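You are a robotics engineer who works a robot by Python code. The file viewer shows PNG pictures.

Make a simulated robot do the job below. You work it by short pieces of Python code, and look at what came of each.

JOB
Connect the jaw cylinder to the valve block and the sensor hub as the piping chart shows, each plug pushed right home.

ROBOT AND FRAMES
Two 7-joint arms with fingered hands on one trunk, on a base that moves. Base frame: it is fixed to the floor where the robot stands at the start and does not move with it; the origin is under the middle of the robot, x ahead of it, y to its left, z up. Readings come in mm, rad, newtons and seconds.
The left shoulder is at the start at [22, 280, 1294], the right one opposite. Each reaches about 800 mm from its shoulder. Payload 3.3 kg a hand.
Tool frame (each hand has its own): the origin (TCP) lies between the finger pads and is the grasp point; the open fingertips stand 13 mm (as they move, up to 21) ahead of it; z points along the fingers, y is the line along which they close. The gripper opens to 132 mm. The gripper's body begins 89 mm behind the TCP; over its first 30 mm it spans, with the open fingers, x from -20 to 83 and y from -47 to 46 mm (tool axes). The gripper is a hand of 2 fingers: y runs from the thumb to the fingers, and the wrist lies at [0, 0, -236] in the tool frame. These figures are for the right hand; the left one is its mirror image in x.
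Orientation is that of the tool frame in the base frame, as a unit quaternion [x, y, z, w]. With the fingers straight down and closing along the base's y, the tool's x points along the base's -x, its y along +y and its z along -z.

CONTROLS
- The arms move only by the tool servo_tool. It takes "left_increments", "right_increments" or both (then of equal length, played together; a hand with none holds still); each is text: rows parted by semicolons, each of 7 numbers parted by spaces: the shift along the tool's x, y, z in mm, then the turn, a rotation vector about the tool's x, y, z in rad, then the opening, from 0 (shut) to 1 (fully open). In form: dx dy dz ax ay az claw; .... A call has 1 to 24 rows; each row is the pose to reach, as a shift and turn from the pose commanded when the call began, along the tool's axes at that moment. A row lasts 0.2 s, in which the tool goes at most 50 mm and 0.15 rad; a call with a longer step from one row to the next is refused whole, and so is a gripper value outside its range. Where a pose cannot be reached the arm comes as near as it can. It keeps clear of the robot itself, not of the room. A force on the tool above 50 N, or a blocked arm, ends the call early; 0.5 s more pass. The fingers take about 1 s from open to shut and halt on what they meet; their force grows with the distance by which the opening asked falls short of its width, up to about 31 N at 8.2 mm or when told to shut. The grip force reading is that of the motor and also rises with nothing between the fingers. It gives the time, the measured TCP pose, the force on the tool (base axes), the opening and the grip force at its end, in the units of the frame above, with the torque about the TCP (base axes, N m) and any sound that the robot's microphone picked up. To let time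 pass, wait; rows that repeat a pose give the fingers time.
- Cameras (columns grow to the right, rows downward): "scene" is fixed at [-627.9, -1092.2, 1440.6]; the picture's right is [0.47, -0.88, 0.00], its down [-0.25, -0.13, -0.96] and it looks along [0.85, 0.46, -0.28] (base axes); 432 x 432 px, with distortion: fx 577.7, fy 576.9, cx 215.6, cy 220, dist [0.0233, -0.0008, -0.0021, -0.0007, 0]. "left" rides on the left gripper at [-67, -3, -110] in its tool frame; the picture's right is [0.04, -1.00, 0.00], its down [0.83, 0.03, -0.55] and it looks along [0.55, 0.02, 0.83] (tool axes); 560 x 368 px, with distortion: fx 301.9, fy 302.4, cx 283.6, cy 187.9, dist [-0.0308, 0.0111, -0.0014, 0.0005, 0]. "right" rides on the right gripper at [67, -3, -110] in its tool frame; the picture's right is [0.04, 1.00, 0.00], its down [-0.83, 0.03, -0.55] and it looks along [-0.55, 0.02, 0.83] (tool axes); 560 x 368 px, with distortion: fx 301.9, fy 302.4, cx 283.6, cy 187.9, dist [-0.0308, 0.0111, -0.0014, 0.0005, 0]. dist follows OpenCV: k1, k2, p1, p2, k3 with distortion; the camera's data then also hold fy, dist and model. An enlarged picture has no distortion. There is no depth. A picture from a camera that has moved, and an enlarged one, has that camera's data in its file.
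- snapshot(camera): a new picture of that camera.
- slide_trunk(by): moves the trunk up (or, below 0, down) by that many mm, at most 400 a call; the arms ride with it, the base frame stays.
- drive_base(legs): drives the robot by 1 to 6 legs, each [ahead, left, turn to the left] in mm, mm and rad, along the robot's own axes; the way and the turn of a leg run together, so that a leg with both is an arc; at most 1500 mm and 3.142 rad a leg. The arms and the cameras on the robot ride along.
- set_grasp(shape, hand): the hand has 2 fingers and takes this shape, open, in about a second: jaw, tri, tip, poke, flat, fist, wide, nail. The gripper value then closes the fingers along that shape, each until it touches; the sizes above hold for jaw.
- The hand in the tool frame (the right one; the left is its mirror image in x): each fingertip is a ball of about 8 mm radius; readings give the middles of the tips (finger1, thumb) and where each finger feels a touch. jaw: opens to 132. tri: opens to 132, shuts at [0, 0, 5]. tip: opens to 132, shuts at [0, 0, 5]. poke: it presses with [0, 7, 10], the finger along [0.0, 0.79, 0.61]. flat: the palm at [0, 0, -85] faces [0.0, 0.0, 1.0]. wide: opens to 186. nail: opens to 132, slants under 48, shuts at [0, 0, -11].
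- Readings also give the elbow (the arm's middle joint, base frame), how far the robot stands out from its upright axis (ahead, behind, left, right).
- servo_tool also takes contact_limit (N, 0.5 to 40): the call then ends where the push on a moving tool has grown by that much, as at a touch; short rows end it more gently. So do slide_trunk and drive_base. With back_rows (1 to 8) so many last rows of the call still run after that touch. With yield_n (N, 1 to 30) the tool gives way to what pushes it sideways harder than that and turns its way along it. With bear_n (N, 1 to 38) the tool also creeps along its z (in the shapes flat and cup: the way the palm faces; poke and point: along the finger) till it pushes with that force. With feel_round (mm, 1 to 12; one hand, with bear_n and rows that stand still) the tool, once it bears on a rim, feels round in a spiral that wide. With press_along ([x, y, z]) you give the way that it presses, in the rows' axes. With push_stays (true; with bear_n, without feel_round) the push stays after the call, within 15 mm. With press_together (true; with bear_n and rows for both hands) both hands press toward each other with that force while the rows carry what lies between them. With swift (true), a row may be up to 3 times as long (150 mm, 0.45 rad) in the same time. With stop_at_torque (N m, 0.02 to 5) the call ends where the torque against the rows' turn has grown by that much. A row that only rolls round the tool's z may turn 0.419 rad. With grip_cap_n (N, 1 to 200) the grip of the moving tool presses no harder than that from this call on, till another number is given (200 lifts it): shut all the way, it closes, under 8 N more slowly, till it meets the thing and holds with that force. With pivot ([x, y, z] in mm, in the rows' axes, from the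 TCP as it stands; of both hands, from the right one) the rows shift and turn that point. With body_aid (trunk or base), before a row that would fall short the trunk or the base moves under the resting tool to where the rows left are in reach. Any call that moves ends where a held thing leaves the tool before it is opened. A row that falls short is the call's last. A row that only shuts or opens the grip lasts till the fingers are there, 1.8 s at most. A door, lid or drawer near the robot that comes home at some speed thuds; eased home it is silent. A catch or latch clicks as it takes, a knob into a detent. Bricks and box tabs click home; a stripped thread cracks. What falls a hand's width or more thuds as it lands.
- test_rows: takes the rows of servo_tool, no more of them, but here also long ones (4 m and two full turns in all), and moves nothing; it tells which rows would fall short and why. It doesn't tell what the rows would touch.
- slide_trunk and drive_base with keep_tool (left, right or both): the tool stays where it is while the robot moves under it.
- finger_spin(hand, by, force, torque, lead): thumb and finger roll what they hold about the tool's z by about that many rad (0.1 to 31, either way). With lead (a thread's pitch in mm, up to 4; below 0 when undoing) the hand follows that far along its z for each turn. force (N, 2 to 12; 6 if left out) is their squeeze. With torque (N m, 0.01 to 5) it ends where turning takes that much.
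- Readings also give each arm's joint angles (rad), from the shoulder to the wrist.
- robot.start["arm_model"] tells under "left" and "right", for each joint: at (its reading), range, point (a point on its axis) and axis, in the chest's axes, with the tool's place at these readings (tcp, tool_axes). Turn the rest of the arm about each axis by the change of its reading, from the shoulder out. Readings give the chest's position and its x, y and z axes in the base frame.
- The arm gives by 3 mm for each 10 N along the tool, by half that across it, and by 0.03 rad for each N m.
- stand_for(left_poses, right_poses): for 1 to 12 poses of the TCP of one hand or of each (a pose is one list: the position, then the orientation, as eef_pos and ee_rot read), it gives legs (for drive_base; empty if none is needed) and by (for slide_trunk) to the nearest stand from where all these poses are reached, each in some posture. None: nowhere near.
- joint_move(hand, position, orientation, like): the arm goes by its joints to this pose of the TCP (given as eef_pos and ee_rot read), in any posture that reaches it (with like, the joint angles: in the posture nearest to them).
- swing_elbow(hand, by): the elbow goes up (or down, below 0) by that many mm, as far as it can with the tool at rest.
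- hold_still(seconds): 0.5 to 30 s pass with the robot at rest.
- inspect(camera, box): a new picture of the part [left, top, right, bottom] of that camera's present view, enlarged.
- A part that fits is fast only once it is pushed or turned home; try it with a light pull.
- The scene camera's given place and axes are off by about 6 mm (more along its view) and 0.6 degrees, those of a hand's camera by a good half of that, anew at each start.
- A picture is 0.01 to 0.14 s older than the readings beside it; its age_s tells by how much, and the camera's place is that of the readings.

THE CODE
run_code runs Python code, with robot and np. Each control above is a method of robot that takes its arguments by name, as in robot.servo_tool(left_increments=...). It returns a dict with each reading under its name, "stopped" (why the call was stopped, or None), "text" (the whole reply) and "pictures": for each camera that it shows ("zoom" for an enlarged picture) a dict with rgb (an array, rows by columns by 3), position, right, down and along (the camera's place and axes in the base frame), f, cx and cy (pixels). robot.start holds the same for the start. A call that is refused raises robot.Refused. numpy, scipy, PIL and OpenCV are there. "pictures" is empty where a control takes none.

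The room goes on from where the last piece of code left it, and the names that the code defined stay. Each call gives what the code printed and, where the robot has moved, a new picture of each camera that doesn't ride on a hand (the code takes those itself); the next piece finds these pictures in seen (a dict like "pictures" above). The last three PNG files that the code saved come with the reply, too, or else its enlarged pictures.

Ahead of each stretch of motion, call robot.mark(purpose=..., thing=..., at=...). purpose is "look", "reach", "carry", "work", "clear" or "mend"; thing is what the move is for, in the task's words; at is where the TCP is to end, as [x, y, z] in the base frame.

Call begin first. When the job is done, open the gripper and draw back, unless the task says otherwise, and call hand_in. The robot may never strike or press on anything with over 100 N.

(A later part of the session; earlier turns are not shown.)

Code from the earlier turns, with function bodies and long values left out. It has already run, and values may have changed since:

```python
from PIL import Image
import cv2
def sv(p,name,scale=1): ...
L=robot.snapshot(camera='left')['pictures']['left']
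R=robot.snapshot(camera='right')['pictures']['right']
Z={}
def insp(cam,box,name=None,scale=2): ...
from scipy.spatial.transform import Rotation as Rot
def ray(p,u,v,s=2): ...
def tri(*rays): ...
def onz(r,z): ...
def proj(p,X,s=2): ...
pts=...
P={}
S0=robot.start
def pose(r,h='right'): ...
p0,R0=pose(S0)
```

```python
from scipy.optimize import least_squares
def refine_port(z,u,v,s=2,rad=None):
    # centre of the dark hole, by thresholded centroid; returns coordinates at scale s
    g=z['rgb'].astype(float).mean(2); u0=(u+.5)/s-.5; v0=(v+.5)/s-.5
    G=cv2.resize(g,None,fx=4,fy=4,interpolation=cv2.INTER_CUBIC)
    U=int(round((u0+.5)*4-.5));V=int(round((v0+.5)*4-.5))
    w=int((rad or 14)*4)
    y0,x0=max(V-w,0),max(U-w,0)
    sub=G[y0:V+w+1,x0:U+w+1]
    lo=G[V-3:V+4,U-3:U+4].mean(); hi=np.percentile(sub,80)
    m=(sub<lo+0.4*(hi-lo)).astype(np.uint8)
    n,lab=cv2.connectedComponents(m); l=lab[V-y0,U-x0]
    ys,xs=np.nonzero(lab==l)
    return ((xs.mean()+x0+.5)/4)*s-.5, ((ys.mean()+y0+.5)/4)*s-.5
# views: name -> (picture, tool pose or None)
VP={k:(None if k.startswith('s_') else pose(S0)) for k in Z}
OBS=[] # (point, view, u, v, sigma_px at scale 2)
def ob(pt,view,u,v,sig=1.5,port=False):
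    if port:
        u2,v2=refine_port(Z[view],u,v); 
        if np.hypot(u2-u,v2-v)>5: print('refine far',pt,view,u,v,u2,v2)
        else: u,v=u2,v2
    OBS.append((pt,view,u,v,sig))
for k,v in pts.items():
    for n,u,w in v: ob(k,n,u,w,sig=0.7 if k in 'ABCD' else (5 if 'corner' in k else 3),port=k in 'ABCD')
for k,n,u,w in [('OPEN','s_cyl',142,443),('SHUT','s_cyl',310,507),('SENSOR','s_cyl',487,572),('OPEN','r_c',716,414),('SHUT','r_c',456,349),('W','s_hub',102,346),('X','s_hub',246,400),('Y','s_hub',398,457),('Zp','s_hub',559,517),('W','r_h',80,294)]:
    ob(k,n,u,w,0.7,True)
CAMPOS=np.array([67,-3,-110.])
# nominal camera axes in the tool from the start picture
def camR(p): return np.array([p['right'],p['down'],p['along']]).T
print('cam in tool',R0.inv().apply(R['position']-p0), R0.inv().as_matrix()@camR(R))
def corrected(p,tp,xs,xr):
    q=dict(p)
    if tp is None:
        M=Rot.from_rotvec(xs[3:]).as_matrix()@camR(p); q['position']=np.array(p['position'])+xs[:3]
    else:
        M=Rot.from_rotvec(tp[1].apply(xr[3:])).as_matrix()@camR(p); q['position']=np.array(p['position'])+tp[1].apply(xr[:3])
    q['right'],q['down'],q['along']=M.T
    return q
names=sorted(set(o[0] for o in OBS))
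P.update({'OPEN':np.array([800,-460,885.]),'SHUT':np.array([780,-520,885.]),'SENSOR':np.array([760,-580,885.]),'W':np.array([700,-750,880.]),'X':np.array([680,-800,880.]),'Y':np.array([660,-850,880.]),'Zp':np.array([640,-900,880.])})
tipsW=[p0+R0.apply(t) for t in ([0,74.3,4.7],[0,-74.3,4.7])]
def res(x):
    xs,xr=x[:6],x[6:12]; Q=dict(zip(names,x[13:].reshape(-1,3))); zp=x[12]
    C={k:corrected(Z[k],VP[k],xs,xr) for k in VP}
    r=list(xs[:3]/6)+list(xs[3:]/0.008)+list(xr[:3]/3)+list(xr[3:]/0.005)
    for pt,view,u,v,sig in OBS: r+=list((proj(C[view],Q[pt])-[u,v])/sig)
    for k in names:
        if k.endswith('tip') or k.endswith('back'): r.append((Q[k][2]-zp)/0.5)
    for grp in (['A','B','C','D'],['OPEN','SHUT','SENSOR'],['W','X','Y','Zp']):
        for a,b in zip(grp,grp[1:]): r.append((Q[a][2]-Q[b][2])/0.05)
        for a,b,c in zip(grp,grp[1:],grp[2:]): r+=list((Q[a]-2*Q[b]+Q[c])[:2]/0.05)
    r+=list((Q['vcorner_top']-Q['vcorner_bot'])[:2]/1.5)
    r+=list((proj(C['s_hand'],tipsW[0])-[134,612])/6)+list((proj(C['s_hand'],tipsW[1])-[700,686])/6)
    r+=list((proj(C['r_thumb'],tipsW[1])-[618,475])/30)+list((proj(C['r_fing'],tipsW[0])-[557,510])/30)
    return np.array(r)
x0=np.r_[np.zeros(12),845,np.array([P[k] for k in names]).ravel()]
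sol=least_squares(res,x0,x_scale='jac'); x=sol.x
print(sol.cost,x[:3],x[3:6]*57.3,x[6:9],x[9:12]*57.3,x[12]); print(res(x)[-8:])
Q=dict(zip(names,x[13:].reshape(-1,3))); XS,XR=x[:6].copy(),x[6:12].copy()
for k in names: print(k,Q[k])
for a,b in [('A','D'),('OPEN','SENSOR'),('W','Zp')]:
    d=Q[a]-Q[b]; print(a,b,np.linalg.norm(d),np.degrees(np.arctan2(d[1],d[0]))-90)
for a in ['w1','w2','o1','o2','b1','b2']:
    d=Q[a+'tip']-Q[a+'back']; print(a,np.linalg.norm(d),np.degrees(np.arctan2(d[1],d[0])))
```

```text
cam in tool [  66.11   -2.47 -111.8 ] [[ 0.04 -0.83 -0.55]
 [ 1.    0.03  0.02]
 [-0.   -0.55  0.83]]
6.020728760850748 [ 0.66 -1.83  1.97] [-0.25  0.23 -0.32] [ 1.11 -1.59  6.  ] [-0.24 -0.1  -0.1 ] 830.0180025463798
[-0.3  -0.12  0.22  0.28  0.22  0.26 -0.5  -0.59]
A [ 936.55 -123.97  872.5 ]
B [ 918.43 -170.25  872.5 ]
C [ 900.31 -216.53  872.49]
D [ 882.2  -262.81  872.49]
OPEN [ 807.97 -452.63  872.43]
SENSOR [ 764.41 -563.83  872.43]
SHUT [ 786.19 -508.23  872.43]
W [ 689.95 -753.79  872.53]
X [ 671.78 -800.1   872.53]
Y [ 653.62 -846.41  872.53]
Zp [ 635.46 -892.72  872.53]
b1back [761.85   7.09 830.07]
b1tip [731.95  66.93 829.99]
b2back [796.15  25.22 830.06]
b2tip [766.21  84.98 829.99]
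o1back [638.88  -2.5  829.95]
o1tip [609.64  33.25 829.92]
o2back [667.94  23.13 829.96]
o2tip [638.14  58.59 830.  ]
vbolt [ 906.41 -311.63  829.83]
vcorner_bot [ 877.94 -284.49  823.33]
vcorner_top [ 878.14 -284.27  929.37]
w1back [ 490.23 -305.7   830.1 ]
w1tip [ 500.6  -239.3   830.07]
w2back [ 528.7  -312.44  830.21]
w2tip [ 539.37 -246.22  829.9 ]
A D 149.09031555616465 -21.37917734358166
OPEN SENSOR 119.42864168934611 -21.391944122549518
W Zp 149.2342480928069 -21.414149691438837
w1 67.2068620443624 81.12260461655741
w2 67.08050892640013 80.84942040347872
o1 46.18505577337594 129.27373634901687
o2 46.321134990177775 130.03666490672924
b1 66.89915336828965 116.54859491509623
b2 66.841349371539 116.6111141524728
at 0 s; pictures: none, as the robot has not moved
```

```python
zt=821.5
Cs=corrected(Z['s_tab'],None,XS,XR)
for uv in [(52,222),(400,437),(864,718),(590,98)]: print(uv,onz(ray(Cs,*uv),zt))
SC0=robot.start['pictures']['scene']; Cf=corrected(SC0,None,XS,XR)
print({k:v for k,v in SC0.items() if k!='rgb'})
# overhead mosaic from the scene camera at table height
def topview(p,z,xr=(200,1150),yr=(-1100,350),res_=1.0):
    xs=np.arange(xr[1],xr[0],-res_); ys=np.arange(yr[1],yr[0],-res_)
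    X,Y=np.meshgrid(xs,ys,indexing='ij'); q=np.stack([X,Y,np.full_like(X,z)],-1)-p['position']
    a=q@p['along']; x=q@p['right']/a; y=q@p['down']/a
    if 'dist' in p:
        k1,k2,p1,p2,k3=p['dist']; r2=x*x+y*y; g=1+k1*r2+k2*r2*r2
        x,y=x*g+2*p1*x*y+p2*(r2+2*x*x), y*g+p1*(r2+2*y*y)+2*p2*x*y
    u=p['cx']+p['f']*x; v=p['cy']+p.get('fy',p['f'])*y
    u[a<=0]=-1
    im=cv2.remap(p['rgb'],u.astype(np.float32),v.astype(np.float32),cv2.INTER_CUBIC)
    for gx in range(int(np.ceil(xr[0]/100))*100,int(xr[1]),100):
        r_=int((xr[1]-gx)/res_); cv2.line(im,(0,r_),(12,r_),(255,255,0),1); cv2.putText(im,str(gx),(14,r_+4),0,0.4,(255,255,0))
    for gy in range(int(np.ceil(yr[0]/100))*100,int(yr[1]),100):
        c=int((yr[1]-gy)/res_); cv2.line(im,(c,0),(c,12),(255,255,0),1); cv2.putText(im,str(gy),(c-12,24),0,0.4,(255,255,0))
    return im
Image.fromarray(topview(Cf,zt+2.5,res_=1.25)).save('top_s.png')
Image.fromarray(topview(corrected(R,pose(S0),XS,XR),zt+2.5,res_=1.25)).save('top_r.png')
```

```text
(52, 222) [614.48 250.1  821.5 ]
(400, 437) [ 408.78 -282.96  821.5 ]
(864, 718) [ 250.32 -703.8   821.5 ]
(590, 98) [1170.44   38.87  821.5 ]
{'position': array([ -627.9, -1092.2,  1440.6]), 'right': array([ 0.47, -0.88,  0.  ]), 'down': array([-0.25, -0.13, -0.96]), 'along': array([ 0.85,  0.46, -0.28]), 'f': 577.7, 'cx': 215.6, 'cy': 220.0, 'fy': 576.9, 'dist': array([ 0.02, -0.  , -0.  , -0.  ,  0.  ]), 'model': 'radial', 'age_s': 0.13}
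at 0 s; pictures: top_s.png, top_r.png
```

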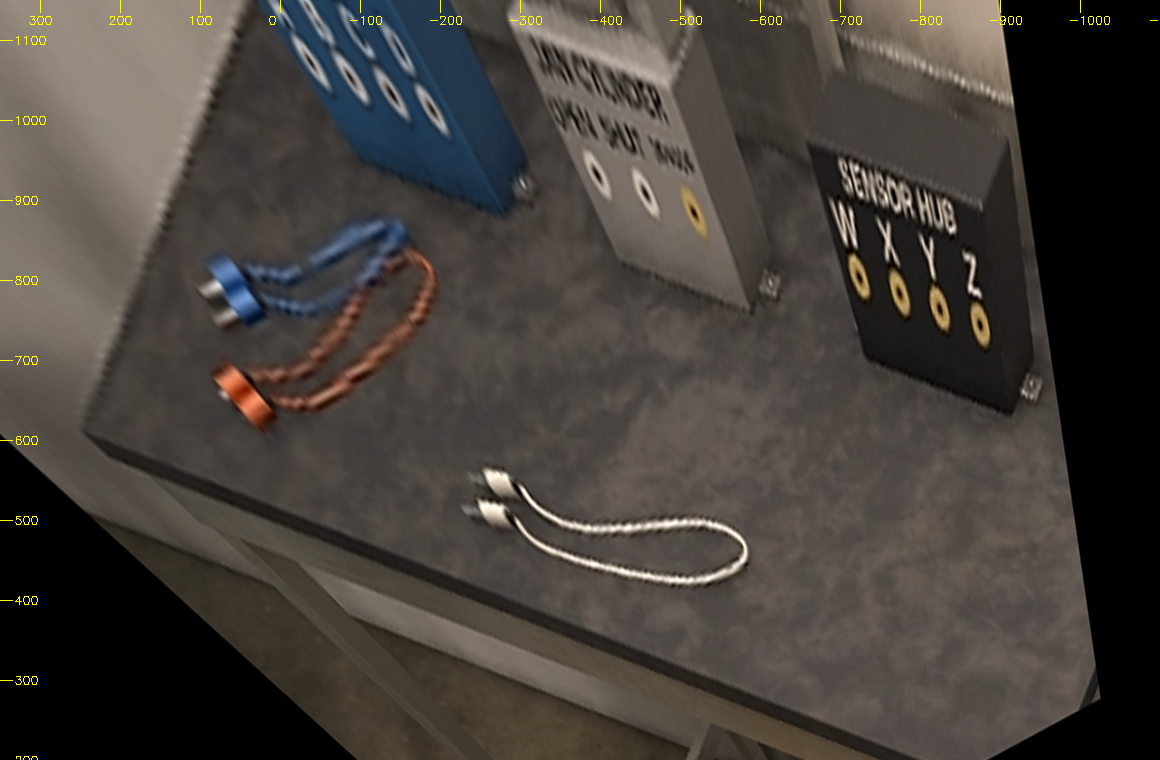

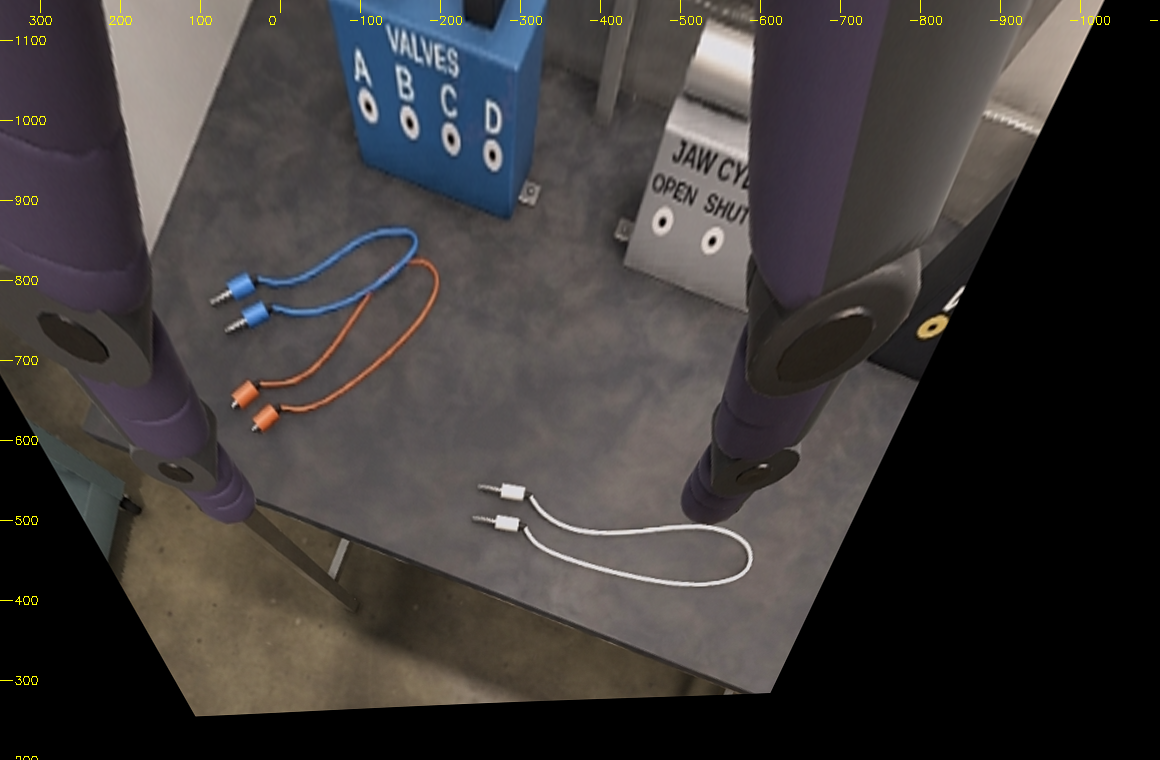

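```python
AM=robot.start['arm_model']
def rotm(a,t):
    K=np.array([[0,-a[2],a[1]],[a[2],0,-a[0]],[-a[1],a[0],0]]); return np.eye(3)+np.sin(t)*K+(1-np.cos(t))*K@K
AMn={h:dict(at=np.array(AM[h]['at']),rng=np.array(AM[h]['range']),pt=np.array(AM[h]['point']),ax=np.array(AM[h]['axis'])/np.linalg.norm(AM[h]['axis'],axis=1)[:,None],tcp=np.array(AM[h]['tcp']),T=np.array(AM[h]['tool_axes']).T) for h in AM}
def fk(q,h='right',full=False):
    m=AMn[h]; Rm=np.eye(3); t=np.zeros(3); pts_=[];axs=[]
    for i in range(7):
        pts_.append(Rm@m['pt'][i]+t); axs.append(Rm@m['ax'][i])
        Ri=rotm(m['ax'][i],q[i]-m['at'][i]); ti=m['pt'][i]-Ri@m['pt'][i]
        t=Rm@ti+t; Rm=Rm@Ri
    p=Rm@m['tcp']+t; T=Rm@m['T']
    return (p,T,np.array(pts_),np.array(axs)) if full else (p,T)
def ik(p,T,q0,h='right',it=80,marg=0.08):
    m=AMn[h]; q=np.array(q0,float); lo=m['rng'][:,0]+marg; hi=m['rng'][:,1]-marg; mid=(lo+hi)/2
    for k in range(it):
        pp,TT,P_,A_=fk(q,h,True)
        e=np.r_[(p-pp)/300,Rot.from_matrix(T@TT.T).as_rotvec()]
        if np.linalg.norm(e)<1e-3 and k>3: break
        J=np.r_[np.cross(A_,pp-P_).T/300,A_.T]
        free=np.ones(7,bool)
        for _ in range(3):
            Jf=J*free; Ji=Jf.T@np.linalg.inv(Jf@Jf.T+1e-3*np.eye(6))
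            dq=Ji@e
            if k<it-20: dq+= (np.eye(7)-Ji@Jf)@(-0.05*((q-mid)/((hi-lo)/2))**5*free)
            bad=((q+dq<lo)&(q<=lo+1e-6))|((q+dq>hi)&(q>=hi-1e-6))
            if not (bad&free).any(): break
            free&=~bad
        n=np.abs(dq).max(); 
        if n>0.3: dq*=0.3/n
        q=np.clip(q+dq,lo,hi)
    return q,np.linalg.norm(e[:3])*300+np.linalg.norm(e[3:])*300
for h in AMn:
    m=AMn[h]; print(h,np.linalg.norm(m['pt'][3]-m['pt'][1]),np.linalg.norm(m['pt'][5]-m['pt'][3]),np.linalg.norm(m['tcp']-m['pt'][5]))
q=AMn['right']['at'].copy(); q[3]=0.1; p,T,P_,A_=fk(q,full=True); print('max shoulder-wrist',np.linalg.norm(P_[5]-P_[1]))
TH=np.radians(30)
def toolR(yaw_deg,th=None):
    th=TH if th is None else th
    a=np.radians(yaw_deg); d=np.array([np.cos(a),np.sin(a),0]); up=np.array([0,0,1.])
    z=d*np.sin(th)-up*np.cos(th); x=-d*np.cos(th)-up*np.sin(th)
    return Rot.from_matrix(np.array([x,np.cross(z,x),z]).T)
YAW=-21.4
U=np.array([np.cos(np.radians(YAW)),np.sin(np.radians(YAW)),0]); V=np.array([-U[1],U[0],0]); UP=np.array([0,0,1.])
G={}
for a in ['b1','b2','w1','w2','o1','o2']:
    d=Q[a+'tip']-Q[a+'back']; d[2]=0; d/=np.linalg.norm(d); G[a]=(Q[a+'back']+d*24+UP*4,np.degrees(np.arctan2(d[1],d[0])))
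for a in ['D','OPEN','C','SHUT','SENSOR','Y']: G[a]=(Q[a]-U*20+UP*4,YAW)
for k,(p,y) in G.items(): print(k,p,round(p@U),round(p@V),round(y))
for ks in (list(G),['b1','b2','D','OPEN'],['b1','b2','D','OPEN','w1','w2','C','SHUT','o1','o2','SENSOR'],['Y'],['SENSOR','Y']):
    r=robot.stand_for(right_poses=[list(G[k][0])+list(toolR(G[k][1]).as_quat()) for k in ks]); print(ks,r['text'] if r else r)
```

```text
left 292.5451076329939 239.323651150487 236.41787157488747
right 292.6449042782054 227.71069364436974 236.3220049000939
max shoulder-wrist 513.3549003401207
b1 [751.12  28.56 834.07] 689 301 117
b2 [785.4   46.67 834.06] 714 330 117
w1 [ 493.93 -281.99  834.1 ] 563 -82 81
w2 [ 532.52 -288.75  834.21] 601 -75 81
o1 [623.69  16.08 833.95] 575 243 129
o2 [652.5   41.5  833.96] 592 277 130
D [ 863.58 -255.51  876.49] 897 77 -21
OPEN [ 789.35 -445.33  876.43] 897 -127 -21
C [ 881.69 -209.23  876.49] 897 127 -21
SHUT [ 767.57 -500.93  876.43] 897 -186 -21
SENSOR [ 745.79 -556.53  876.43] 897 -246 -21
Y [ 635.   -839.11  876.53] 897 -550 -21
['b1', 'b2', 'w1', 'w2', 'o1', 'o2', 'D', 'OPEN', 'C', 'SHUT', 'SENSOR', 'Y'] legs: [[225.0, -225.0, 0.0], [0.0, 0.0, 1.047]]
by: 0.0
['b1', 'b2', 'D', 'OPEN'] legs: [[375.0, 0.0, 0.0], [0.0, 0.0, 0.262]]
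by: -100.0
['b1', 'b2', 'D', 'OPEN', 'w1', 'w2', 'C', 'SHUT', 'o1', 'o2', 'SENSOR'] legs: [[300.0, 75.0, 0.0], [0.0, 0.0, 0.262]]
by: -200.0
['Y'] legs: [[225.0, -225.0, 0.0]]
by: -100.0
['SENSOR', 'Y'] legs: [[225.0, -225.0, 0.0]]
by: 0.0
at 0 s; pictures: scene
```

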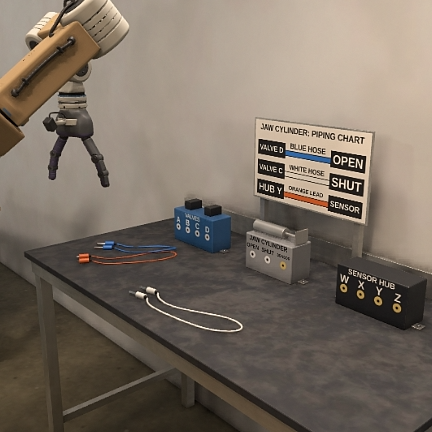

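```python
zl=insp('left',[320,0,560,260],'l_base')
for uv in [(1000,75),(678,85),(690,340)]:
    print(uv,[onz(ray(L,*uv),z) for z in (100,200,300)])
for uv in [(752,135),(935,127),(800,178),(1050,175),(775,385),(830,210),(885,260),(845,450)]:
    o,d=ray(L,*uv); print(uv,[onz((o,d),z).round() for z in (200,400,600,800)])
```

```text
(1000, 75) [array([ 225.19, -298.54,  100.  ]), array([ 240.09, -233.62,  200.  ]), array([ 254.99, -168.69,  300.  ])]
(678, 85) [array([229.52, 265.9 , 100.  ]), array([244.05, 282.1 , 200.  ]), array([258.58, 298.3 , 300.  ])]
(690, 340) [array([-289.36,  209.51,  100.  ]), array([-230.04,  230.58,  200.  ]), array([-170.71,  251.64,  300.  ])]
(752, 135) [array([163., 154., 200.]), array([207., 211., 400.]), array([252., 267., 600.]), array([296., 324., 800.])]
(935, 127) [array([ 164., -151.,  200.]), array([208., -37., 400.]), array([253.,  77., 600.]), array([297., 192., 800.])]
(800, 178) [array([ 88.,  61., 200.]), array([147., 136., 400.]), array([205., 210., 600.]), array([264., 284., 800.])]
(1050, 175) [array([  77., -378.,  200.]), array([ 138., -221.,  400.]), array([198., -64., 600.]), array([259.,  93., 800.])]
(775, 385) [array([-349.,   41.,  200.]), array([-208.,  119.,  400.]), array([-67., 197., 600.]), array([ 74., 275., 800.])]
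(830, 210) [array([ 29.,  -2., 200.]), array([ 99.,  84., 400.]), array([168., 170., 600.]), array([238., 256., 800.])]
(885, 260) [array([ -71., -125.,  200.]), array([ 17., -16., 400.]), array([106.,  93., 600.]), array([195., 203., 800.])]
(845, 450) [array([-540., -149.,  200.]), array([-363.,  -36.,  400.]), array([-185.,   78.,  600.]), array([ -8., 192., 800.])]
at 0 s; pictures: l_base.png
```

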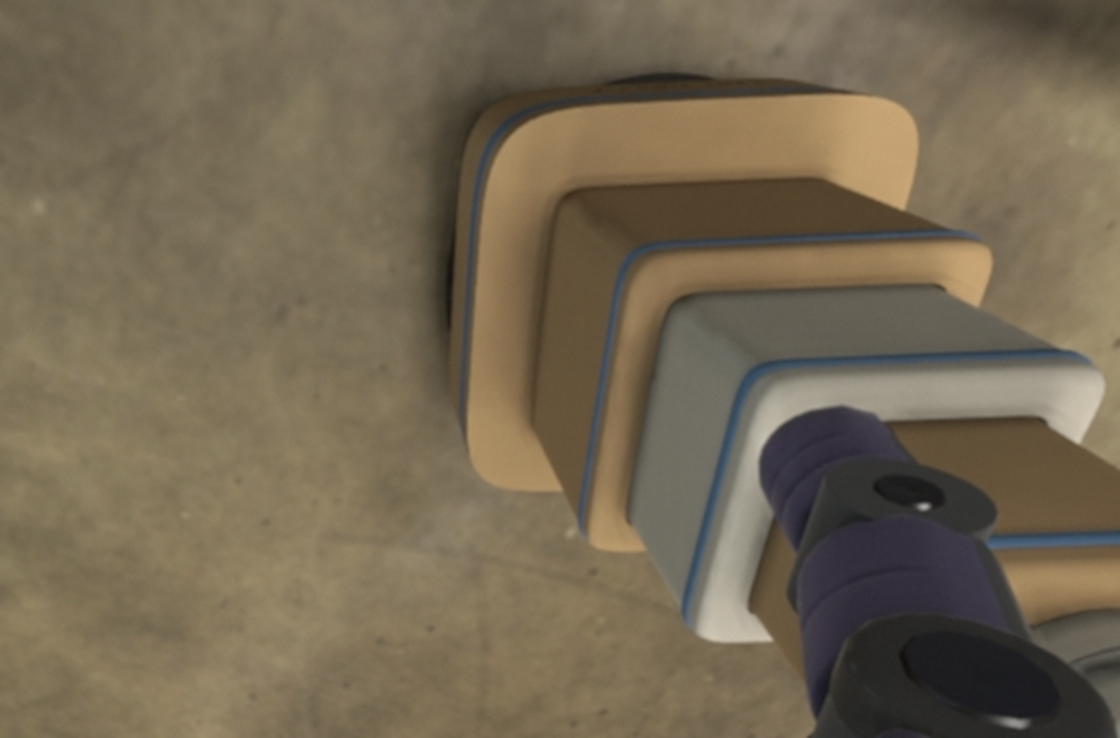

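```python
import time, itertools
def to_chest(p,Rw,st):
    bx,by,hd,dz=st; Rz=Rot.from_euler('z',hd); Rc=Rz*Rot.from_euler('y',0.0103)
    c=np.array([bx,by,1293.7+dz])+Rz.apply([7,-3.5,0])
    return Rc.inv().apply(p-c),(Rc.inv()*Rw).as_matrix()
def wristd(st,k):
    p,T=to_chest(G[k][0],toolR(G[k][1]),st); return np.linalg.norm(p-236*T[:,2]-AMn['right']['pt'][1])
def evalst(st,seq,verbose=False,n=4):
    q=AMn['right']['at'].copy(); worst=0; out=[]
    Rz=Rot.from_euler('z',st[2]); pa=np.array([st[0],st[1],1168+st[3]])+Rz.apply([326,-250,0]); ya=np.degrees(st[2]); tha=0
    for k in seq:
        pb,yb=G[k]
        for s in np.linspace(0,1,n+1)[1:]:
            p=pa+(pb-pa)*s+UP*70*np.sin(np.pi*s); pc,T=to_chest(p,toolR(ya+(yb-ya)*s,tha+(TH-tha)*s),st)
            q,e=ik(pc,T,q,it=30); worst=max(worst,e)
        out.append((k,q.copy(),e)); pa,ya,tha=pb,yb,TH
        if verbose: print(k,q,round(e,1),round(wristd(st,k)),'elbow',fk(q,full=True)[2][3].round())
        if worst>20 and not verbose: break
    return worst,out
seq=['b1','D','b2','OPEN','w2','C','w1','SHUT','o2','SENSOR','o1']
cands=[]
for u in (220,250,280):
  for v in range(-200,301,50):
    for hd in range(0,91,15):
      for dz in (-100,-150,-200):
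        b=u*U+v*V; st=(b[0],b[1],np.radians(hd+YAW),dz)
        ds=[wristd(st,k) for k in seq]
        if max(ds)<490 and min(ds)>230: cands.append((round(max(ds)),round(min(ds)),round(wristd(st,'Y')),u,v,hd,dz,st))
cands.sort(); print(len(cands))
t=time.time()
for c in cands[:60]:
    w,o=evalst(c[-1],seq); print(c[:-1],round(w,1),len(o))
    if time.time()-t>40: break
```

```text
83
(364, 249, 622, 280, 0, 90, -100) 54.9 2
(369, 240, 626, 250, 0, 90, -150) 34.1 2
(370, 235, 629, 280, 150, 60, -150) 40.0 2
(382, 252, 601, 280, 50, 75, -100) 43.2 2
(382, 262, 636, 280, 150, 60, -100) 26.7 2
(384, 238, 647, 280, 100, 75, -100) 55.2 2
(384, 266, 633, 250, 0, 90, -100) 21.9 2
(385, 230, 605, 250, 50, 75, -150) 24.1 2
(385, 243, 635, 220, 0, 90, -200) 25.3 1
(386, 238, 638, 250, 150, 60, -200) 147.8 5
(389, 238, 631, 280, 200, 45, -200) 23.5 2
(390, 259, 638, 220, 0, 90, -150) 41.4 1
(391, 254, 641, 250, 150, 60, -150) 63.2 6
(397, 232, 576, 280, -50, 90, -100) 35.7 2
(399, 254, 634, 280, 200, 45, -150) 49.6 5
(402, 254, 658, 250, 100, 75, -100) 21.6 2
(402, 257, 613, 250, 50, 75, -100) 60.6 5
(402, 279, 648, 250, 150, 60, -100) 52.0 6
(406, 283, 645, 220, 0, 90, -100) 119.2 5
(407, 239, 618, 220, 50, 75, -150) 29.8 4
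(407, 257, 651, 220, 150, 60, -200) 118.4 5
(410, 247, 663, 220, 100, 75, -150) 65.5 4
(411, 240, 591, 280, 100, 60, -100) 22.8 5
(412, 272, 654, 220, 150, 60, -150) 34.4 6
(413, 251, 645, 250, 200, 45, -200) 26.9 5
(415, 279, 641, 280, 200, 45, -100) 48.3 6
(416, 237, 588, 250, -50, 90, -100) 108.0 5
(418, 239, 679, 250, 50, 90, -100) 26.3 2
(420, 235, 682, 280, 200, 60, -100) 29.9 2
(421, 272, 670, 220, 100, 75, -100) 63.6 5
(423, 265, 625, 220, 50, 75, -100) 37.3 5
(423, 266, 648, 250, 200, 45, -150) 27.9 6
(423, 295, 661, 220, 150, 60, -100) 23.5 6
(425, 241, 679, 280, 250, 45, -150) 58.9 5
(426, 232, 684, 220, 50, 90, -150) 58.1 1
(430, 248, 604, 250, 100, 60, -100) 73.0 6
(434, 264, 658, 280, 250, 30, -200) 248.7 7
(435, 267, 686, 280, 250, 45, -100) 38.1 5
(436, 246, 601, 220, -50, 90, -100) 84.3 5
(436, 258, 690, 220, 50, 90, -100) 74.5 1
(437, 233, 611, 220, 100, 60, -150) 85.3 5
(437, 254, 693, 250, 200, 60, -100) 24.4 6
(438, 267, 660, 220, 200, 45, -200) 36.6 7
(438, 290, 655, 250, 200, 45, -100) 35.7 7
(440, 231, 703, 250, 150, 75, -100) 20.7 2
(441, 248, 689, 250, 250, 45, -200) 35.8 5
(443, 233, 696, 220, 200, 60, -200) 121.7 5
(443, 279, 661, 280, 250, 30, -150) 21.0 7
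(445, 264, 692, 250, 250, 45, -150) 27.9 5
(446, 243, 598, 280, 150, 45, -100) 65.2 6
(447, 250, 699, 220, 200, 60, -150) 112.8 5
(447, 281, 663, 220, 200, 45, -150) 14.9 11
(451, 259, 618, 220, 100, 60, -100) 41.6 6
(454, 231, 582, 220, 0, 75, -100) 71.4 6
(455, 288, 699, 250, 250, 45, -100) 8.6 11
(457, 275, 705, 220, 200, 60, -100) 13.5 11
(457, 301, 667, 280, 250, 30, -100) 11.0 11
(458, 251, 715, 220, 150, 75, -100) 91.2 5
(459, 270, 701, 280, 300, 30, -200) 77.7 4
(459, 282, 674, 250, 250, 30, -200) 2.2 11
at 0 s; pictures: none, as the robot has not moved
```

```python
def mkst(u,v,hd,dz):
    b=u*U+v*V; return (b[0],b[1],np.radians(hd+YAW),dz)
print(AMn['right']['rng'].T)
for a in [(250,250,30,-200),(280,250,30,-100),(280,150,60,-150),(300,250,20,-150)]:
    print(a); evalst(mkst(*a),seq,True)
```

```text
[[-1.15 -0.4  -2.57  0.03 -1.47 -2.01 -3.  ]
 [ 2.97  2.57  2.57  2.51  1.47  2.01  3.  ]]
(250, 250, 30, -200)
b1 [ 1.92  0.59 -2.15  1.59 -0.79  0.66 -0.72] 0.0 422 elbow [ 262. -422.   74.]
D [ 2.05  1.01 -2.03  1.79 -1.31 -0.27  1.25] 0.0 372 elbow [ 178. -515.   71.]
b2 [ 1.84  0.47 -2.06  1.33 -0.91  0.74 -0.85] 0.0 459 elbow [ 281. -390.   60.]
OPEN [ 2.62  1.6  -2.36  1.65 -1.38 -0.28  0.52] 0.1 394 elbow [  40. -573.    1.]
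w2 [ 1.26  2.15 -1.4   2.18 -1.18  0.57 -1.14] 0.0 301 elbow [-113. -540.   46.]
C [ 2.03  0.84 -2.05  1.73 -1.29 -0.24  1.37] 0.0 384 elbow [ 213. -481.   84.]
w1 [ 1.3   2.28 -1.46  2.28 -1.19  0.57 -1.19] 0.0 282 elbow [-146. -520.   49.]
SHUT [ 1.05  1.7  -0.92  1.53 -1.21 -0.13  0.35] 0.0 419 elbow [  11. -573.   23.]
o2 [ 1.52  0.68 -1.44  1.89 -1.34  0.4  -0.84] 0.0 354 elbow [ 261. -442.   -6.]
SENSOR [ 0.97  1.75 -0.92  1.33 -1.12  0.01  0.16] 0.0 451 elbow [   1. -572.   32.]
o1 [ 1.48  0.8  -1.38  2.08 -1.34  0.38 -0.76] 0.0 320 elbow [ 239. -470.  -14.]
(280, 250, 30, -100)
b1 [ 1.67  0.57 -2.15  1.61 -0.66  0.44 -0.76] 0.1 423 elbow [ 275. -418.   12.]
D [ 1.73  1.05 -1.99  1.88 -1.14 -0.52  1.3 ] 0.0 361 elbow [ 182. -522.   17.]
b2 [ 1.59  0.47 -2.01  1.36 -0.82  0.52 -0.87] 0.0 457 elbow [ 287. -391.   -6.]
OPEN [ 1.66  1.68 -1.86  1.79 -0.93 -0.35  0.54] 0.0 383 elbow [  12. -574.   -8.]
w2 [ 1.45  2.12 -1.96  2.12 -0.97  0.31 -1.31] 0.0 316 elbow [-113. -543.    5.]
C [ 1.52  0.91 -1.67  1.79 -1.33 -0.58  1.36] 0.0 373 elbow [ 216. -494.  -12.]
w1 [ 0.81  2.11 -1.84  2.21 -0.44  0.33 -1.31] 0.0 301 elbow [ -81. -545.   83.]
SHUT [ 0.94  1.77 -1.33  1.68 -0.7  -0.16  0.44] 0.0 409 elbow [  -5. -572.   24.]
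o2 [ 1.16  0.63 -1.34  1.85 -1.33  0.1  -0.96] 0.0 362 elbow [ 250. -430.  -93.]
SENSOR [ 0.96  1.81 -1.42  1.5  -0.62  0.01  0.31] 0.0 441 elbow [ -15. -571.   27.]
o1 [ 1.07  0.74 -1.26  2.03 -1.36  0.05 -0.91] 0.1 329 elbow [ 225. -457. -104.]
(280, 150, 60, -150)
b1 [ 1.88  1.19 -2.16  2.09 -0.78  0.19 -0.47] 0.0 325 elbow [ 144. -543.   25.]
D [ 0.21  1.84 -0.41  2.41 -1.38 -0.48  1.84] 0.2 254 elbow [  28. -565.   70.]
b2 [-0.89  2.41  0.14  1.95 -0.05  0.35 -0.28] 0.0 361 elbow [ 204. -472.  119.]
OPEN [ 1.75  2.49 -1.52  2.21 -1.39 -0.37  0.69] 7.7 293 elbow [-194. -481.  -36.]
w2 [ 0.64  2.49 -2.49  2.4   0.11  0.39 -1.41] 0.6 257 elbow [-134. -473.  164.]
C [-0.49  2.47 -0.24  2.35 -0.66 -0.4   2.04] 0.1 268 elbow [ 145. -469.  185.]
w1 [ 0.61  2.49 -2.49  2.43  0.06  0.37 -1.45] 37.2 254 elbow [-129. -473.  168.]
SHUT [ 0.01  2.31 -1.98  2.08  0.64 -0.14  0.87] 0.0 329 elbow [   3. -514.  178.]
o2 [-0.89  2.48  0.21  2.34 -0.09  0.07 -0.37] 0.1 271 elbow [ 214. -455.  128.]
SENSOR [ 0.    2.18 -2.21  1.86  0.89 -0.05  0.92] 0.0 370 elbow [  -2. -534.  147.]
o1 [-0.88  2.49  0.11  2.43 -0.02 -0.   -0.42] 14.6 235 elbow [ 213. -456.  129.]
(300, 250, 20, -150)
b1 [ 1.78  0.32 -2.13  1.51 -0.69  0.6  -0.71] 0.0 439 elbow [ 297. -351.   45.]
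D [ 1.85  0.78 -1.97  1.79 -1.2  -0.37  1.33] 0.0 376 elbow [ 237. -466.   53.]
b2 [ 1.71  0.2  -2.05  1.23 -0.82  0.69 -0.84] 0.0 475 elbow [ 306. -315.   28.]
OPEN [ 1.81  1.4  -1.84  1.76 -1.11 -0.3   0.64] 0.0 384 elbow [  92. -564.   12.]
w2 [ 1.66  1.93 -1.8   2.22 -1.25  0.36 -1.13] 0.0 294 elbow [ -60. -563.  -13.]
C [ 1.7   0.64 -1.75  1.68 -1.36 -0.42  1.36] 0.0 390 elbow [ 265. -433.   30.]
w1 [ 1.35  2.05 -1.66  2.32 -1.09  0.37 -1.17] 0.0 274 elbow [ -90. -553.   22.]
SHUT [ 1.32  1.51 -1.29  1.63 -1.11 -0.24  0.4 ] 0.0 406 elbow [  62. -570.   -3.]
o2 [ 1.42  0.41 -1.51  1.78 -1.29  0.28 -0.9 ] 0.0 375 elbow [ 292. -371.  -38.]
SENSOR [ 1.35  1.57 -1.35  1.45 -1.06 -0.12  0.2 ] 0.0 436 elbow [  46. -572.    0.]
o1 [ 1.38  0.53 -1.47  1.97 -1.29  0.24 -0.83] 0.0 340 elbow [ 277. -404.  -46.]
at 0 s; pictures: none, as the robot has not moved
```

```python
zz=insp('right',[360,80,453,185],'r_leg')
Cr=corrected(R,pose(S0),XS,XR)
for uv in [(760,203),(772,188),(782,195)]:
    X=onz(ray(Cr,*uv),0); print(uv,X,X@U,X@V)
for uv in [(90,300),(108,318),(152,345),(140,860),(190,860)]:
    o,d=ray(Cs,*uv)
    print(uv,[((o+d*(u-o@U)/(d@U))@V).round() for u in (490,510,530,550)])
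```

```text
(760, 203) [647.22 182.42   0.  ] 536.040395530514 406.0023478437622
(772, 188) [614.37 201.01   0.  ] 498.6694406219824 411.31712816156494
(782, 195) [628.12 225.72   0.  ] 502.45355134187355 439.34514769314035
(90, 300) [np.float64(411.0), np.float64(461.0), np.float64(510.0), np.float64(559.0)]
(108, 318) [np.float64(376.0), np.float64(424.0), np.float64(472.0), np.float64(520.0)]
(152, 345) [np.float64(290.0), np.float64(336.0), np.float64(381.0), np.float64(427.0)]
(140, 860) [np.float64(417.0), np.float64(467.0), np.float64(516.0), np.float64(565.0)]
(190, 860) [np.float64(303.0), np.float64(349.0), np.float64(394.0), np.float64(440.0)]
at 0 s; pictures: r_leg.png
```

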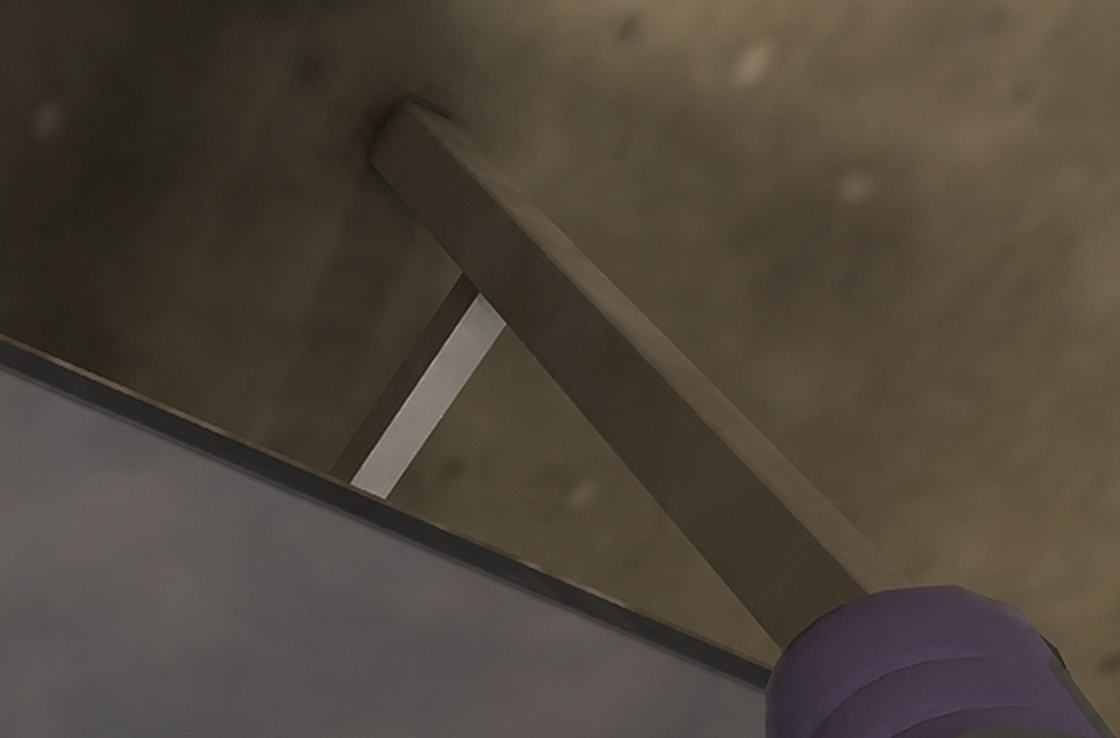

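```python
def clear(u,v,hd):
    h=np.radians(hd); du,dv=498-u,408-v
    return round(max(abs(du*np.cos(h)+dv*np.sin(h)),abs(-du*np.sin(h)+dv*np.cos(h)))-280), round(481-u-118*(np.cos(h)+np.sin(h)))
res_=[]
t=time.time()
for u in (220,240,260):
  for v in (140,170,200,230):
    for hd in (25,32,39,46):
      for dz in (-110,-160):
        st=mkst(u,v,hd,dz); c=clear(u,v,hd); ds=[wristd(st,k) for k in seq]
        if min(c)<50 or max(ds)>490: continue
        w,o=evalst(st,seq,n=3)
        res_.append((round(w,1),u,v,hd,dz,c,round(max(ds)),round(min(ds)),round(max(x[1][3] for x in o),2),round(max(x[1][1] for x in o),2)))
for r_ in sorted(res_)[:30]: print(r_)
print(time.time()-t)
o,d=ray(L,1085,445); print([ (o+d*(z-o[2])/d[2]).round() for z in (800,900,1000,1100)])
```

```text
(np.float64(0.4), 220, 200, 39, -110, (67, 95), 485, 295, np.float64(2.22), np.float64(2.33))
(np.float64(1.8), 220, 200, 46, -110, (63, 94), 453, 300, np.float64(2.22), np.float64(2.45))
(np.float64(13.2), 240, 200, 39, -110, (51, 75), 470, 284, np.float64(2.29), np.float64(2.28))
(np.float64(18.9), 220, 170, 46, -110, (84, 94), 469, 279, np.float64(2.31), np.float64(2.42))
(np.float64(20.1), 260, 140, 39, -160, (74, 55), 479, 209, np.float64(2.43), np.float64(2.22))
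(np.float64(21.2), 220, 140, 46, -160, (106, 94), 474, 235, np.float64(2.4), np.float64(2.48))
(np.float64(22.0), 260, 140, 46, -160, (78, 54), 445, 213, np.float64(2.43), np.float64(2.49))
(np.float64(24.0), 240, 200, 39, -160, (51, 75), 457, 262, np.float64(2.38), np.float64(2.42))
(np.float64(24.2), 260, 170, 46, -110, (57, 54), 439, 260, np.float64(2.33), np.float64(2.44))
(np.float64(25.0), 260, 170, 39, -110, (55, 55), 472, 254, np.float64(2.33), np.float64(2.49))
(np.float64(25.8), 220, 200, 39, -160, (67, 95), 473, 274, np.float64(2.33), np.float64(2.49))
(np.float64(27.8), 240, 170, 39, -110, (70, 75), 487, 265, np.float64(2.37), np.float64(2.24))
(np.float64(27.8), 240, 170, 46, -160, (70, 74), 441, 245, np.float64(2.38), np.float64(2.49))
(np.float64(30.0), 220, 170, 46, -160, (84, 94), 456, 256, np.float64(2.4), np.float64(2.46))
(np.float64(30.4), 240, 140, 46, -110, (92, 74), 472, 249, np.float64(2.36), np.float64(2.49))
(np.float64(33.3), 220, 140, 46, -110, (106, 94), 487, 260, np.float64(2.39), np.float64(2.37))
(np.float64(36.2), 260, 170, 39, -160, (55, 55), 459, 229, np.float64(2.43), np.float64(2.49))
(np.float64(36.8), 240, 170, 46, -110, (70, 74), 454, 269, np.float64(2.35), np.float64(2.4))
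(np.float64(41.8), 240, 140, 46, -160, (92, 74), 459, 223, np.float64(2.43), np.float64(2.48))
(np.float64(46.9), 260, 170, 46, -160, (57, 54), 425, 236, np.float64(2.43), np.float64(2.48))
(np.float64(49.8), 260, 140, 46, -110, (78, 54), 458, 239, np.float64(2.41), np.float64(2.49))
(np.float64(54.1), 220, 170, 39, -160, (86, 95), 490, 254, np.float64(2.41), np.float64(2.49))
(np.float64(80.2), 240, 170, 39, -160, (70, 75), 474, 241, np.float64(2.43), np.float64(2.49))
(np.float64(82.8), 220, 200, 46, -160, (63, 94), 440, 279, np.float64(2.31), np.float64(2.49))
1.1882805824279785
[array([-14., -51., 800.]), array([ 76.,  59., 900.]), array([ 166.,  169., 1000.]), array([ 256.,  279., 1100.])]
at 0 s; pictures: none, as the robot has not moved
```

```python
LAST={'r':robot.start}
def show(r,keys=('time','stopped','right_eef_pos','right_ee_rot','right_force','right_torque','right_gripper_width','right_grip_force','right_fingertips','right_joint angles','right_elbow')):
    LAST['r']=r
    print(' | '.join(f"{k.replace('right_','')}: {r.get(k)}" for k in keys))
    known=('time','left_','right_eef_pos','right_ee_rot','right_force','right_torque','right_gripper_width','right_grip_force','right_shape','right_fingertips','right_joint','right_elbow','trunk travel','robot x','stands out','chest ')
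    for ln in r['text'].split('\n'):
        if not ln.startswith(known): print('   >',ln)
def arc_leg(cur,tgt):
    th=tgt[2]-cur[2]; c,s=np.cos(cur[2]),np.sin(cur[2]); d=np.array([[c,s],[-s,c]])@(np.array(tgt[:2])-cur[:2])
    if abs(th)<1e-4: return [float(d[0]),float(d[1]),0.0]
    Vm=np.array([[np.sin(th),-(1-np.cos(th))],[1-np.cos(th),np.sin(th)]])/th
    a=np.linalg.solve(Vm,d); return [float(a[0]),float(a[1]),float(th)]
st1=mkst(220,200,43,-100); print(st1)
leg=arc_leg(np.array(robot.start['robot x, y, heading']),st1[:3]); print(leg)
robot.mark(purpose='reach',thing='blue hose plug',at=[672,-4,1068])
r=robot.drive_base(legs=[leg]); show(r); print(r['robot x, y, heading'])
def shot(name,box=None,cam='right',save=True,scale=2):
    rr=robot.snapshot(camera=cam) if box is None else robot.inspect(camera=cam,box=[int(round(b)) for b in box])
    z=rr['pictures'][cam if box is None else 'zoom']; Z[name]=z
    src=rr if 'right_eef_pos' in rr else LAST['r']
    VP[name]=None if cam=='scene' else pose(src)
    if save: sv(z,name+'.png',scale)
    return z
z=shot('r1')
print(VP['r1'][0], VP['r1'][1].inv().apply(z['position']-VP['r1'][0]))
```

```text
(np.float64(277.80763635728016), np.float64(105.93827061822934), np.float64(0.3769911184307752), -100)
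[295.6528190325124, 47.55711576889552, 0.3809911184307752]
time: 2.8 | stopped: None | eef_pos: [669.4, -8.4, 1169.5] | ee_rot: [-0.188, 0.982, 0.0, 0.0] | force: [0.1, -0.5, 0.5] | torque: [0.04, -0.02, -0.02] | gripper_width: 131.8 | grip_force: 0.0 | fingertips: [[-0.4, 73.8, 4.7], [-0.3, -73.9, 4.3]] | joint angles: [2.45, 0.592, -1.99, 2.068, -1.325, 0.665, 1.407] | elbow: [611.7, -221.7, 1485.2]
[278.5, 104.4, 0.379]
[ 669.4   -8.4 1169.5] [  66.83   -2.71 -111.2 ]
at 3 s; pictures: scene, r1.png
```

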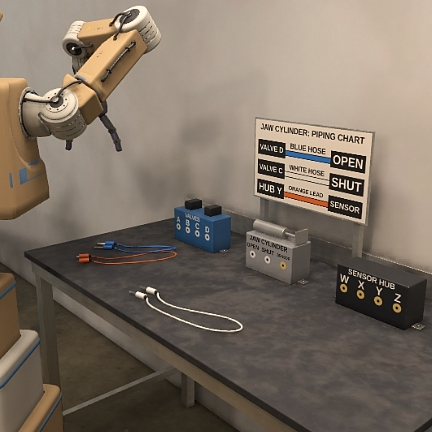

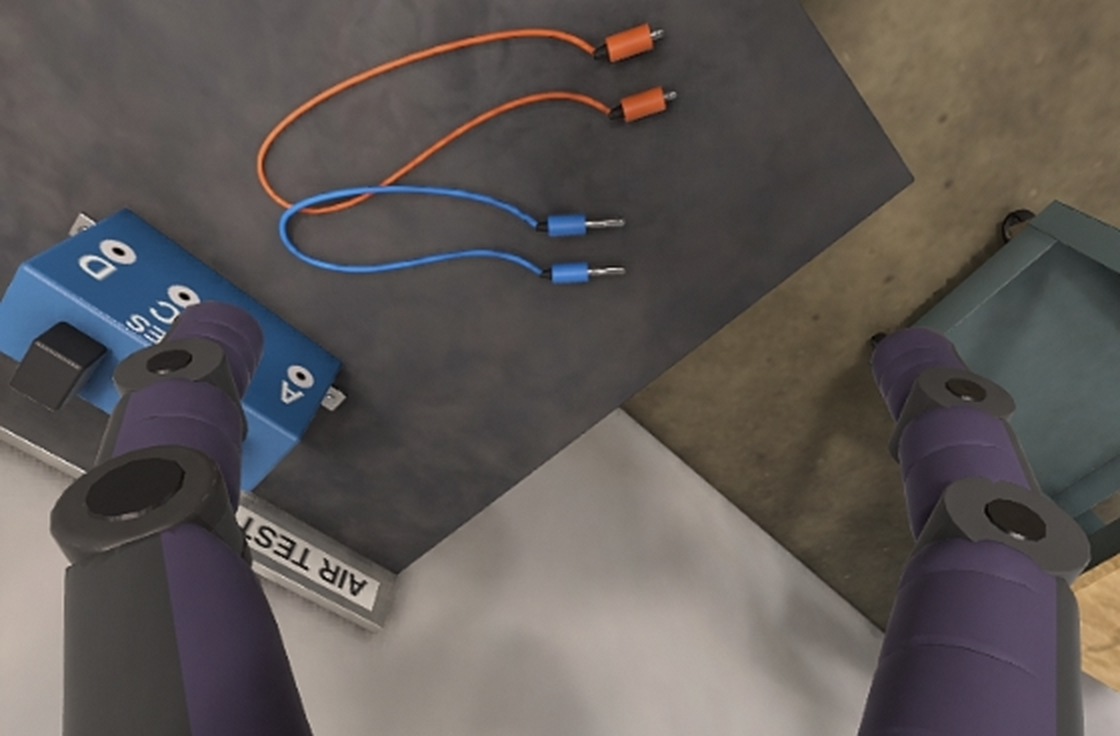

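```python
shot('r1_b',[245,92,338,153]); shot('r1_o',[270,5,363,66]); shot('r1_v',[20,95,180,215])
print(robot.snapshot(camera='right').keys())
```

```text
dict_keys(['stopped', 'text', 'taken', 'pictures'])
at 3 s; pictures: r1_b.png, r1_o.png, r1_v.png
```

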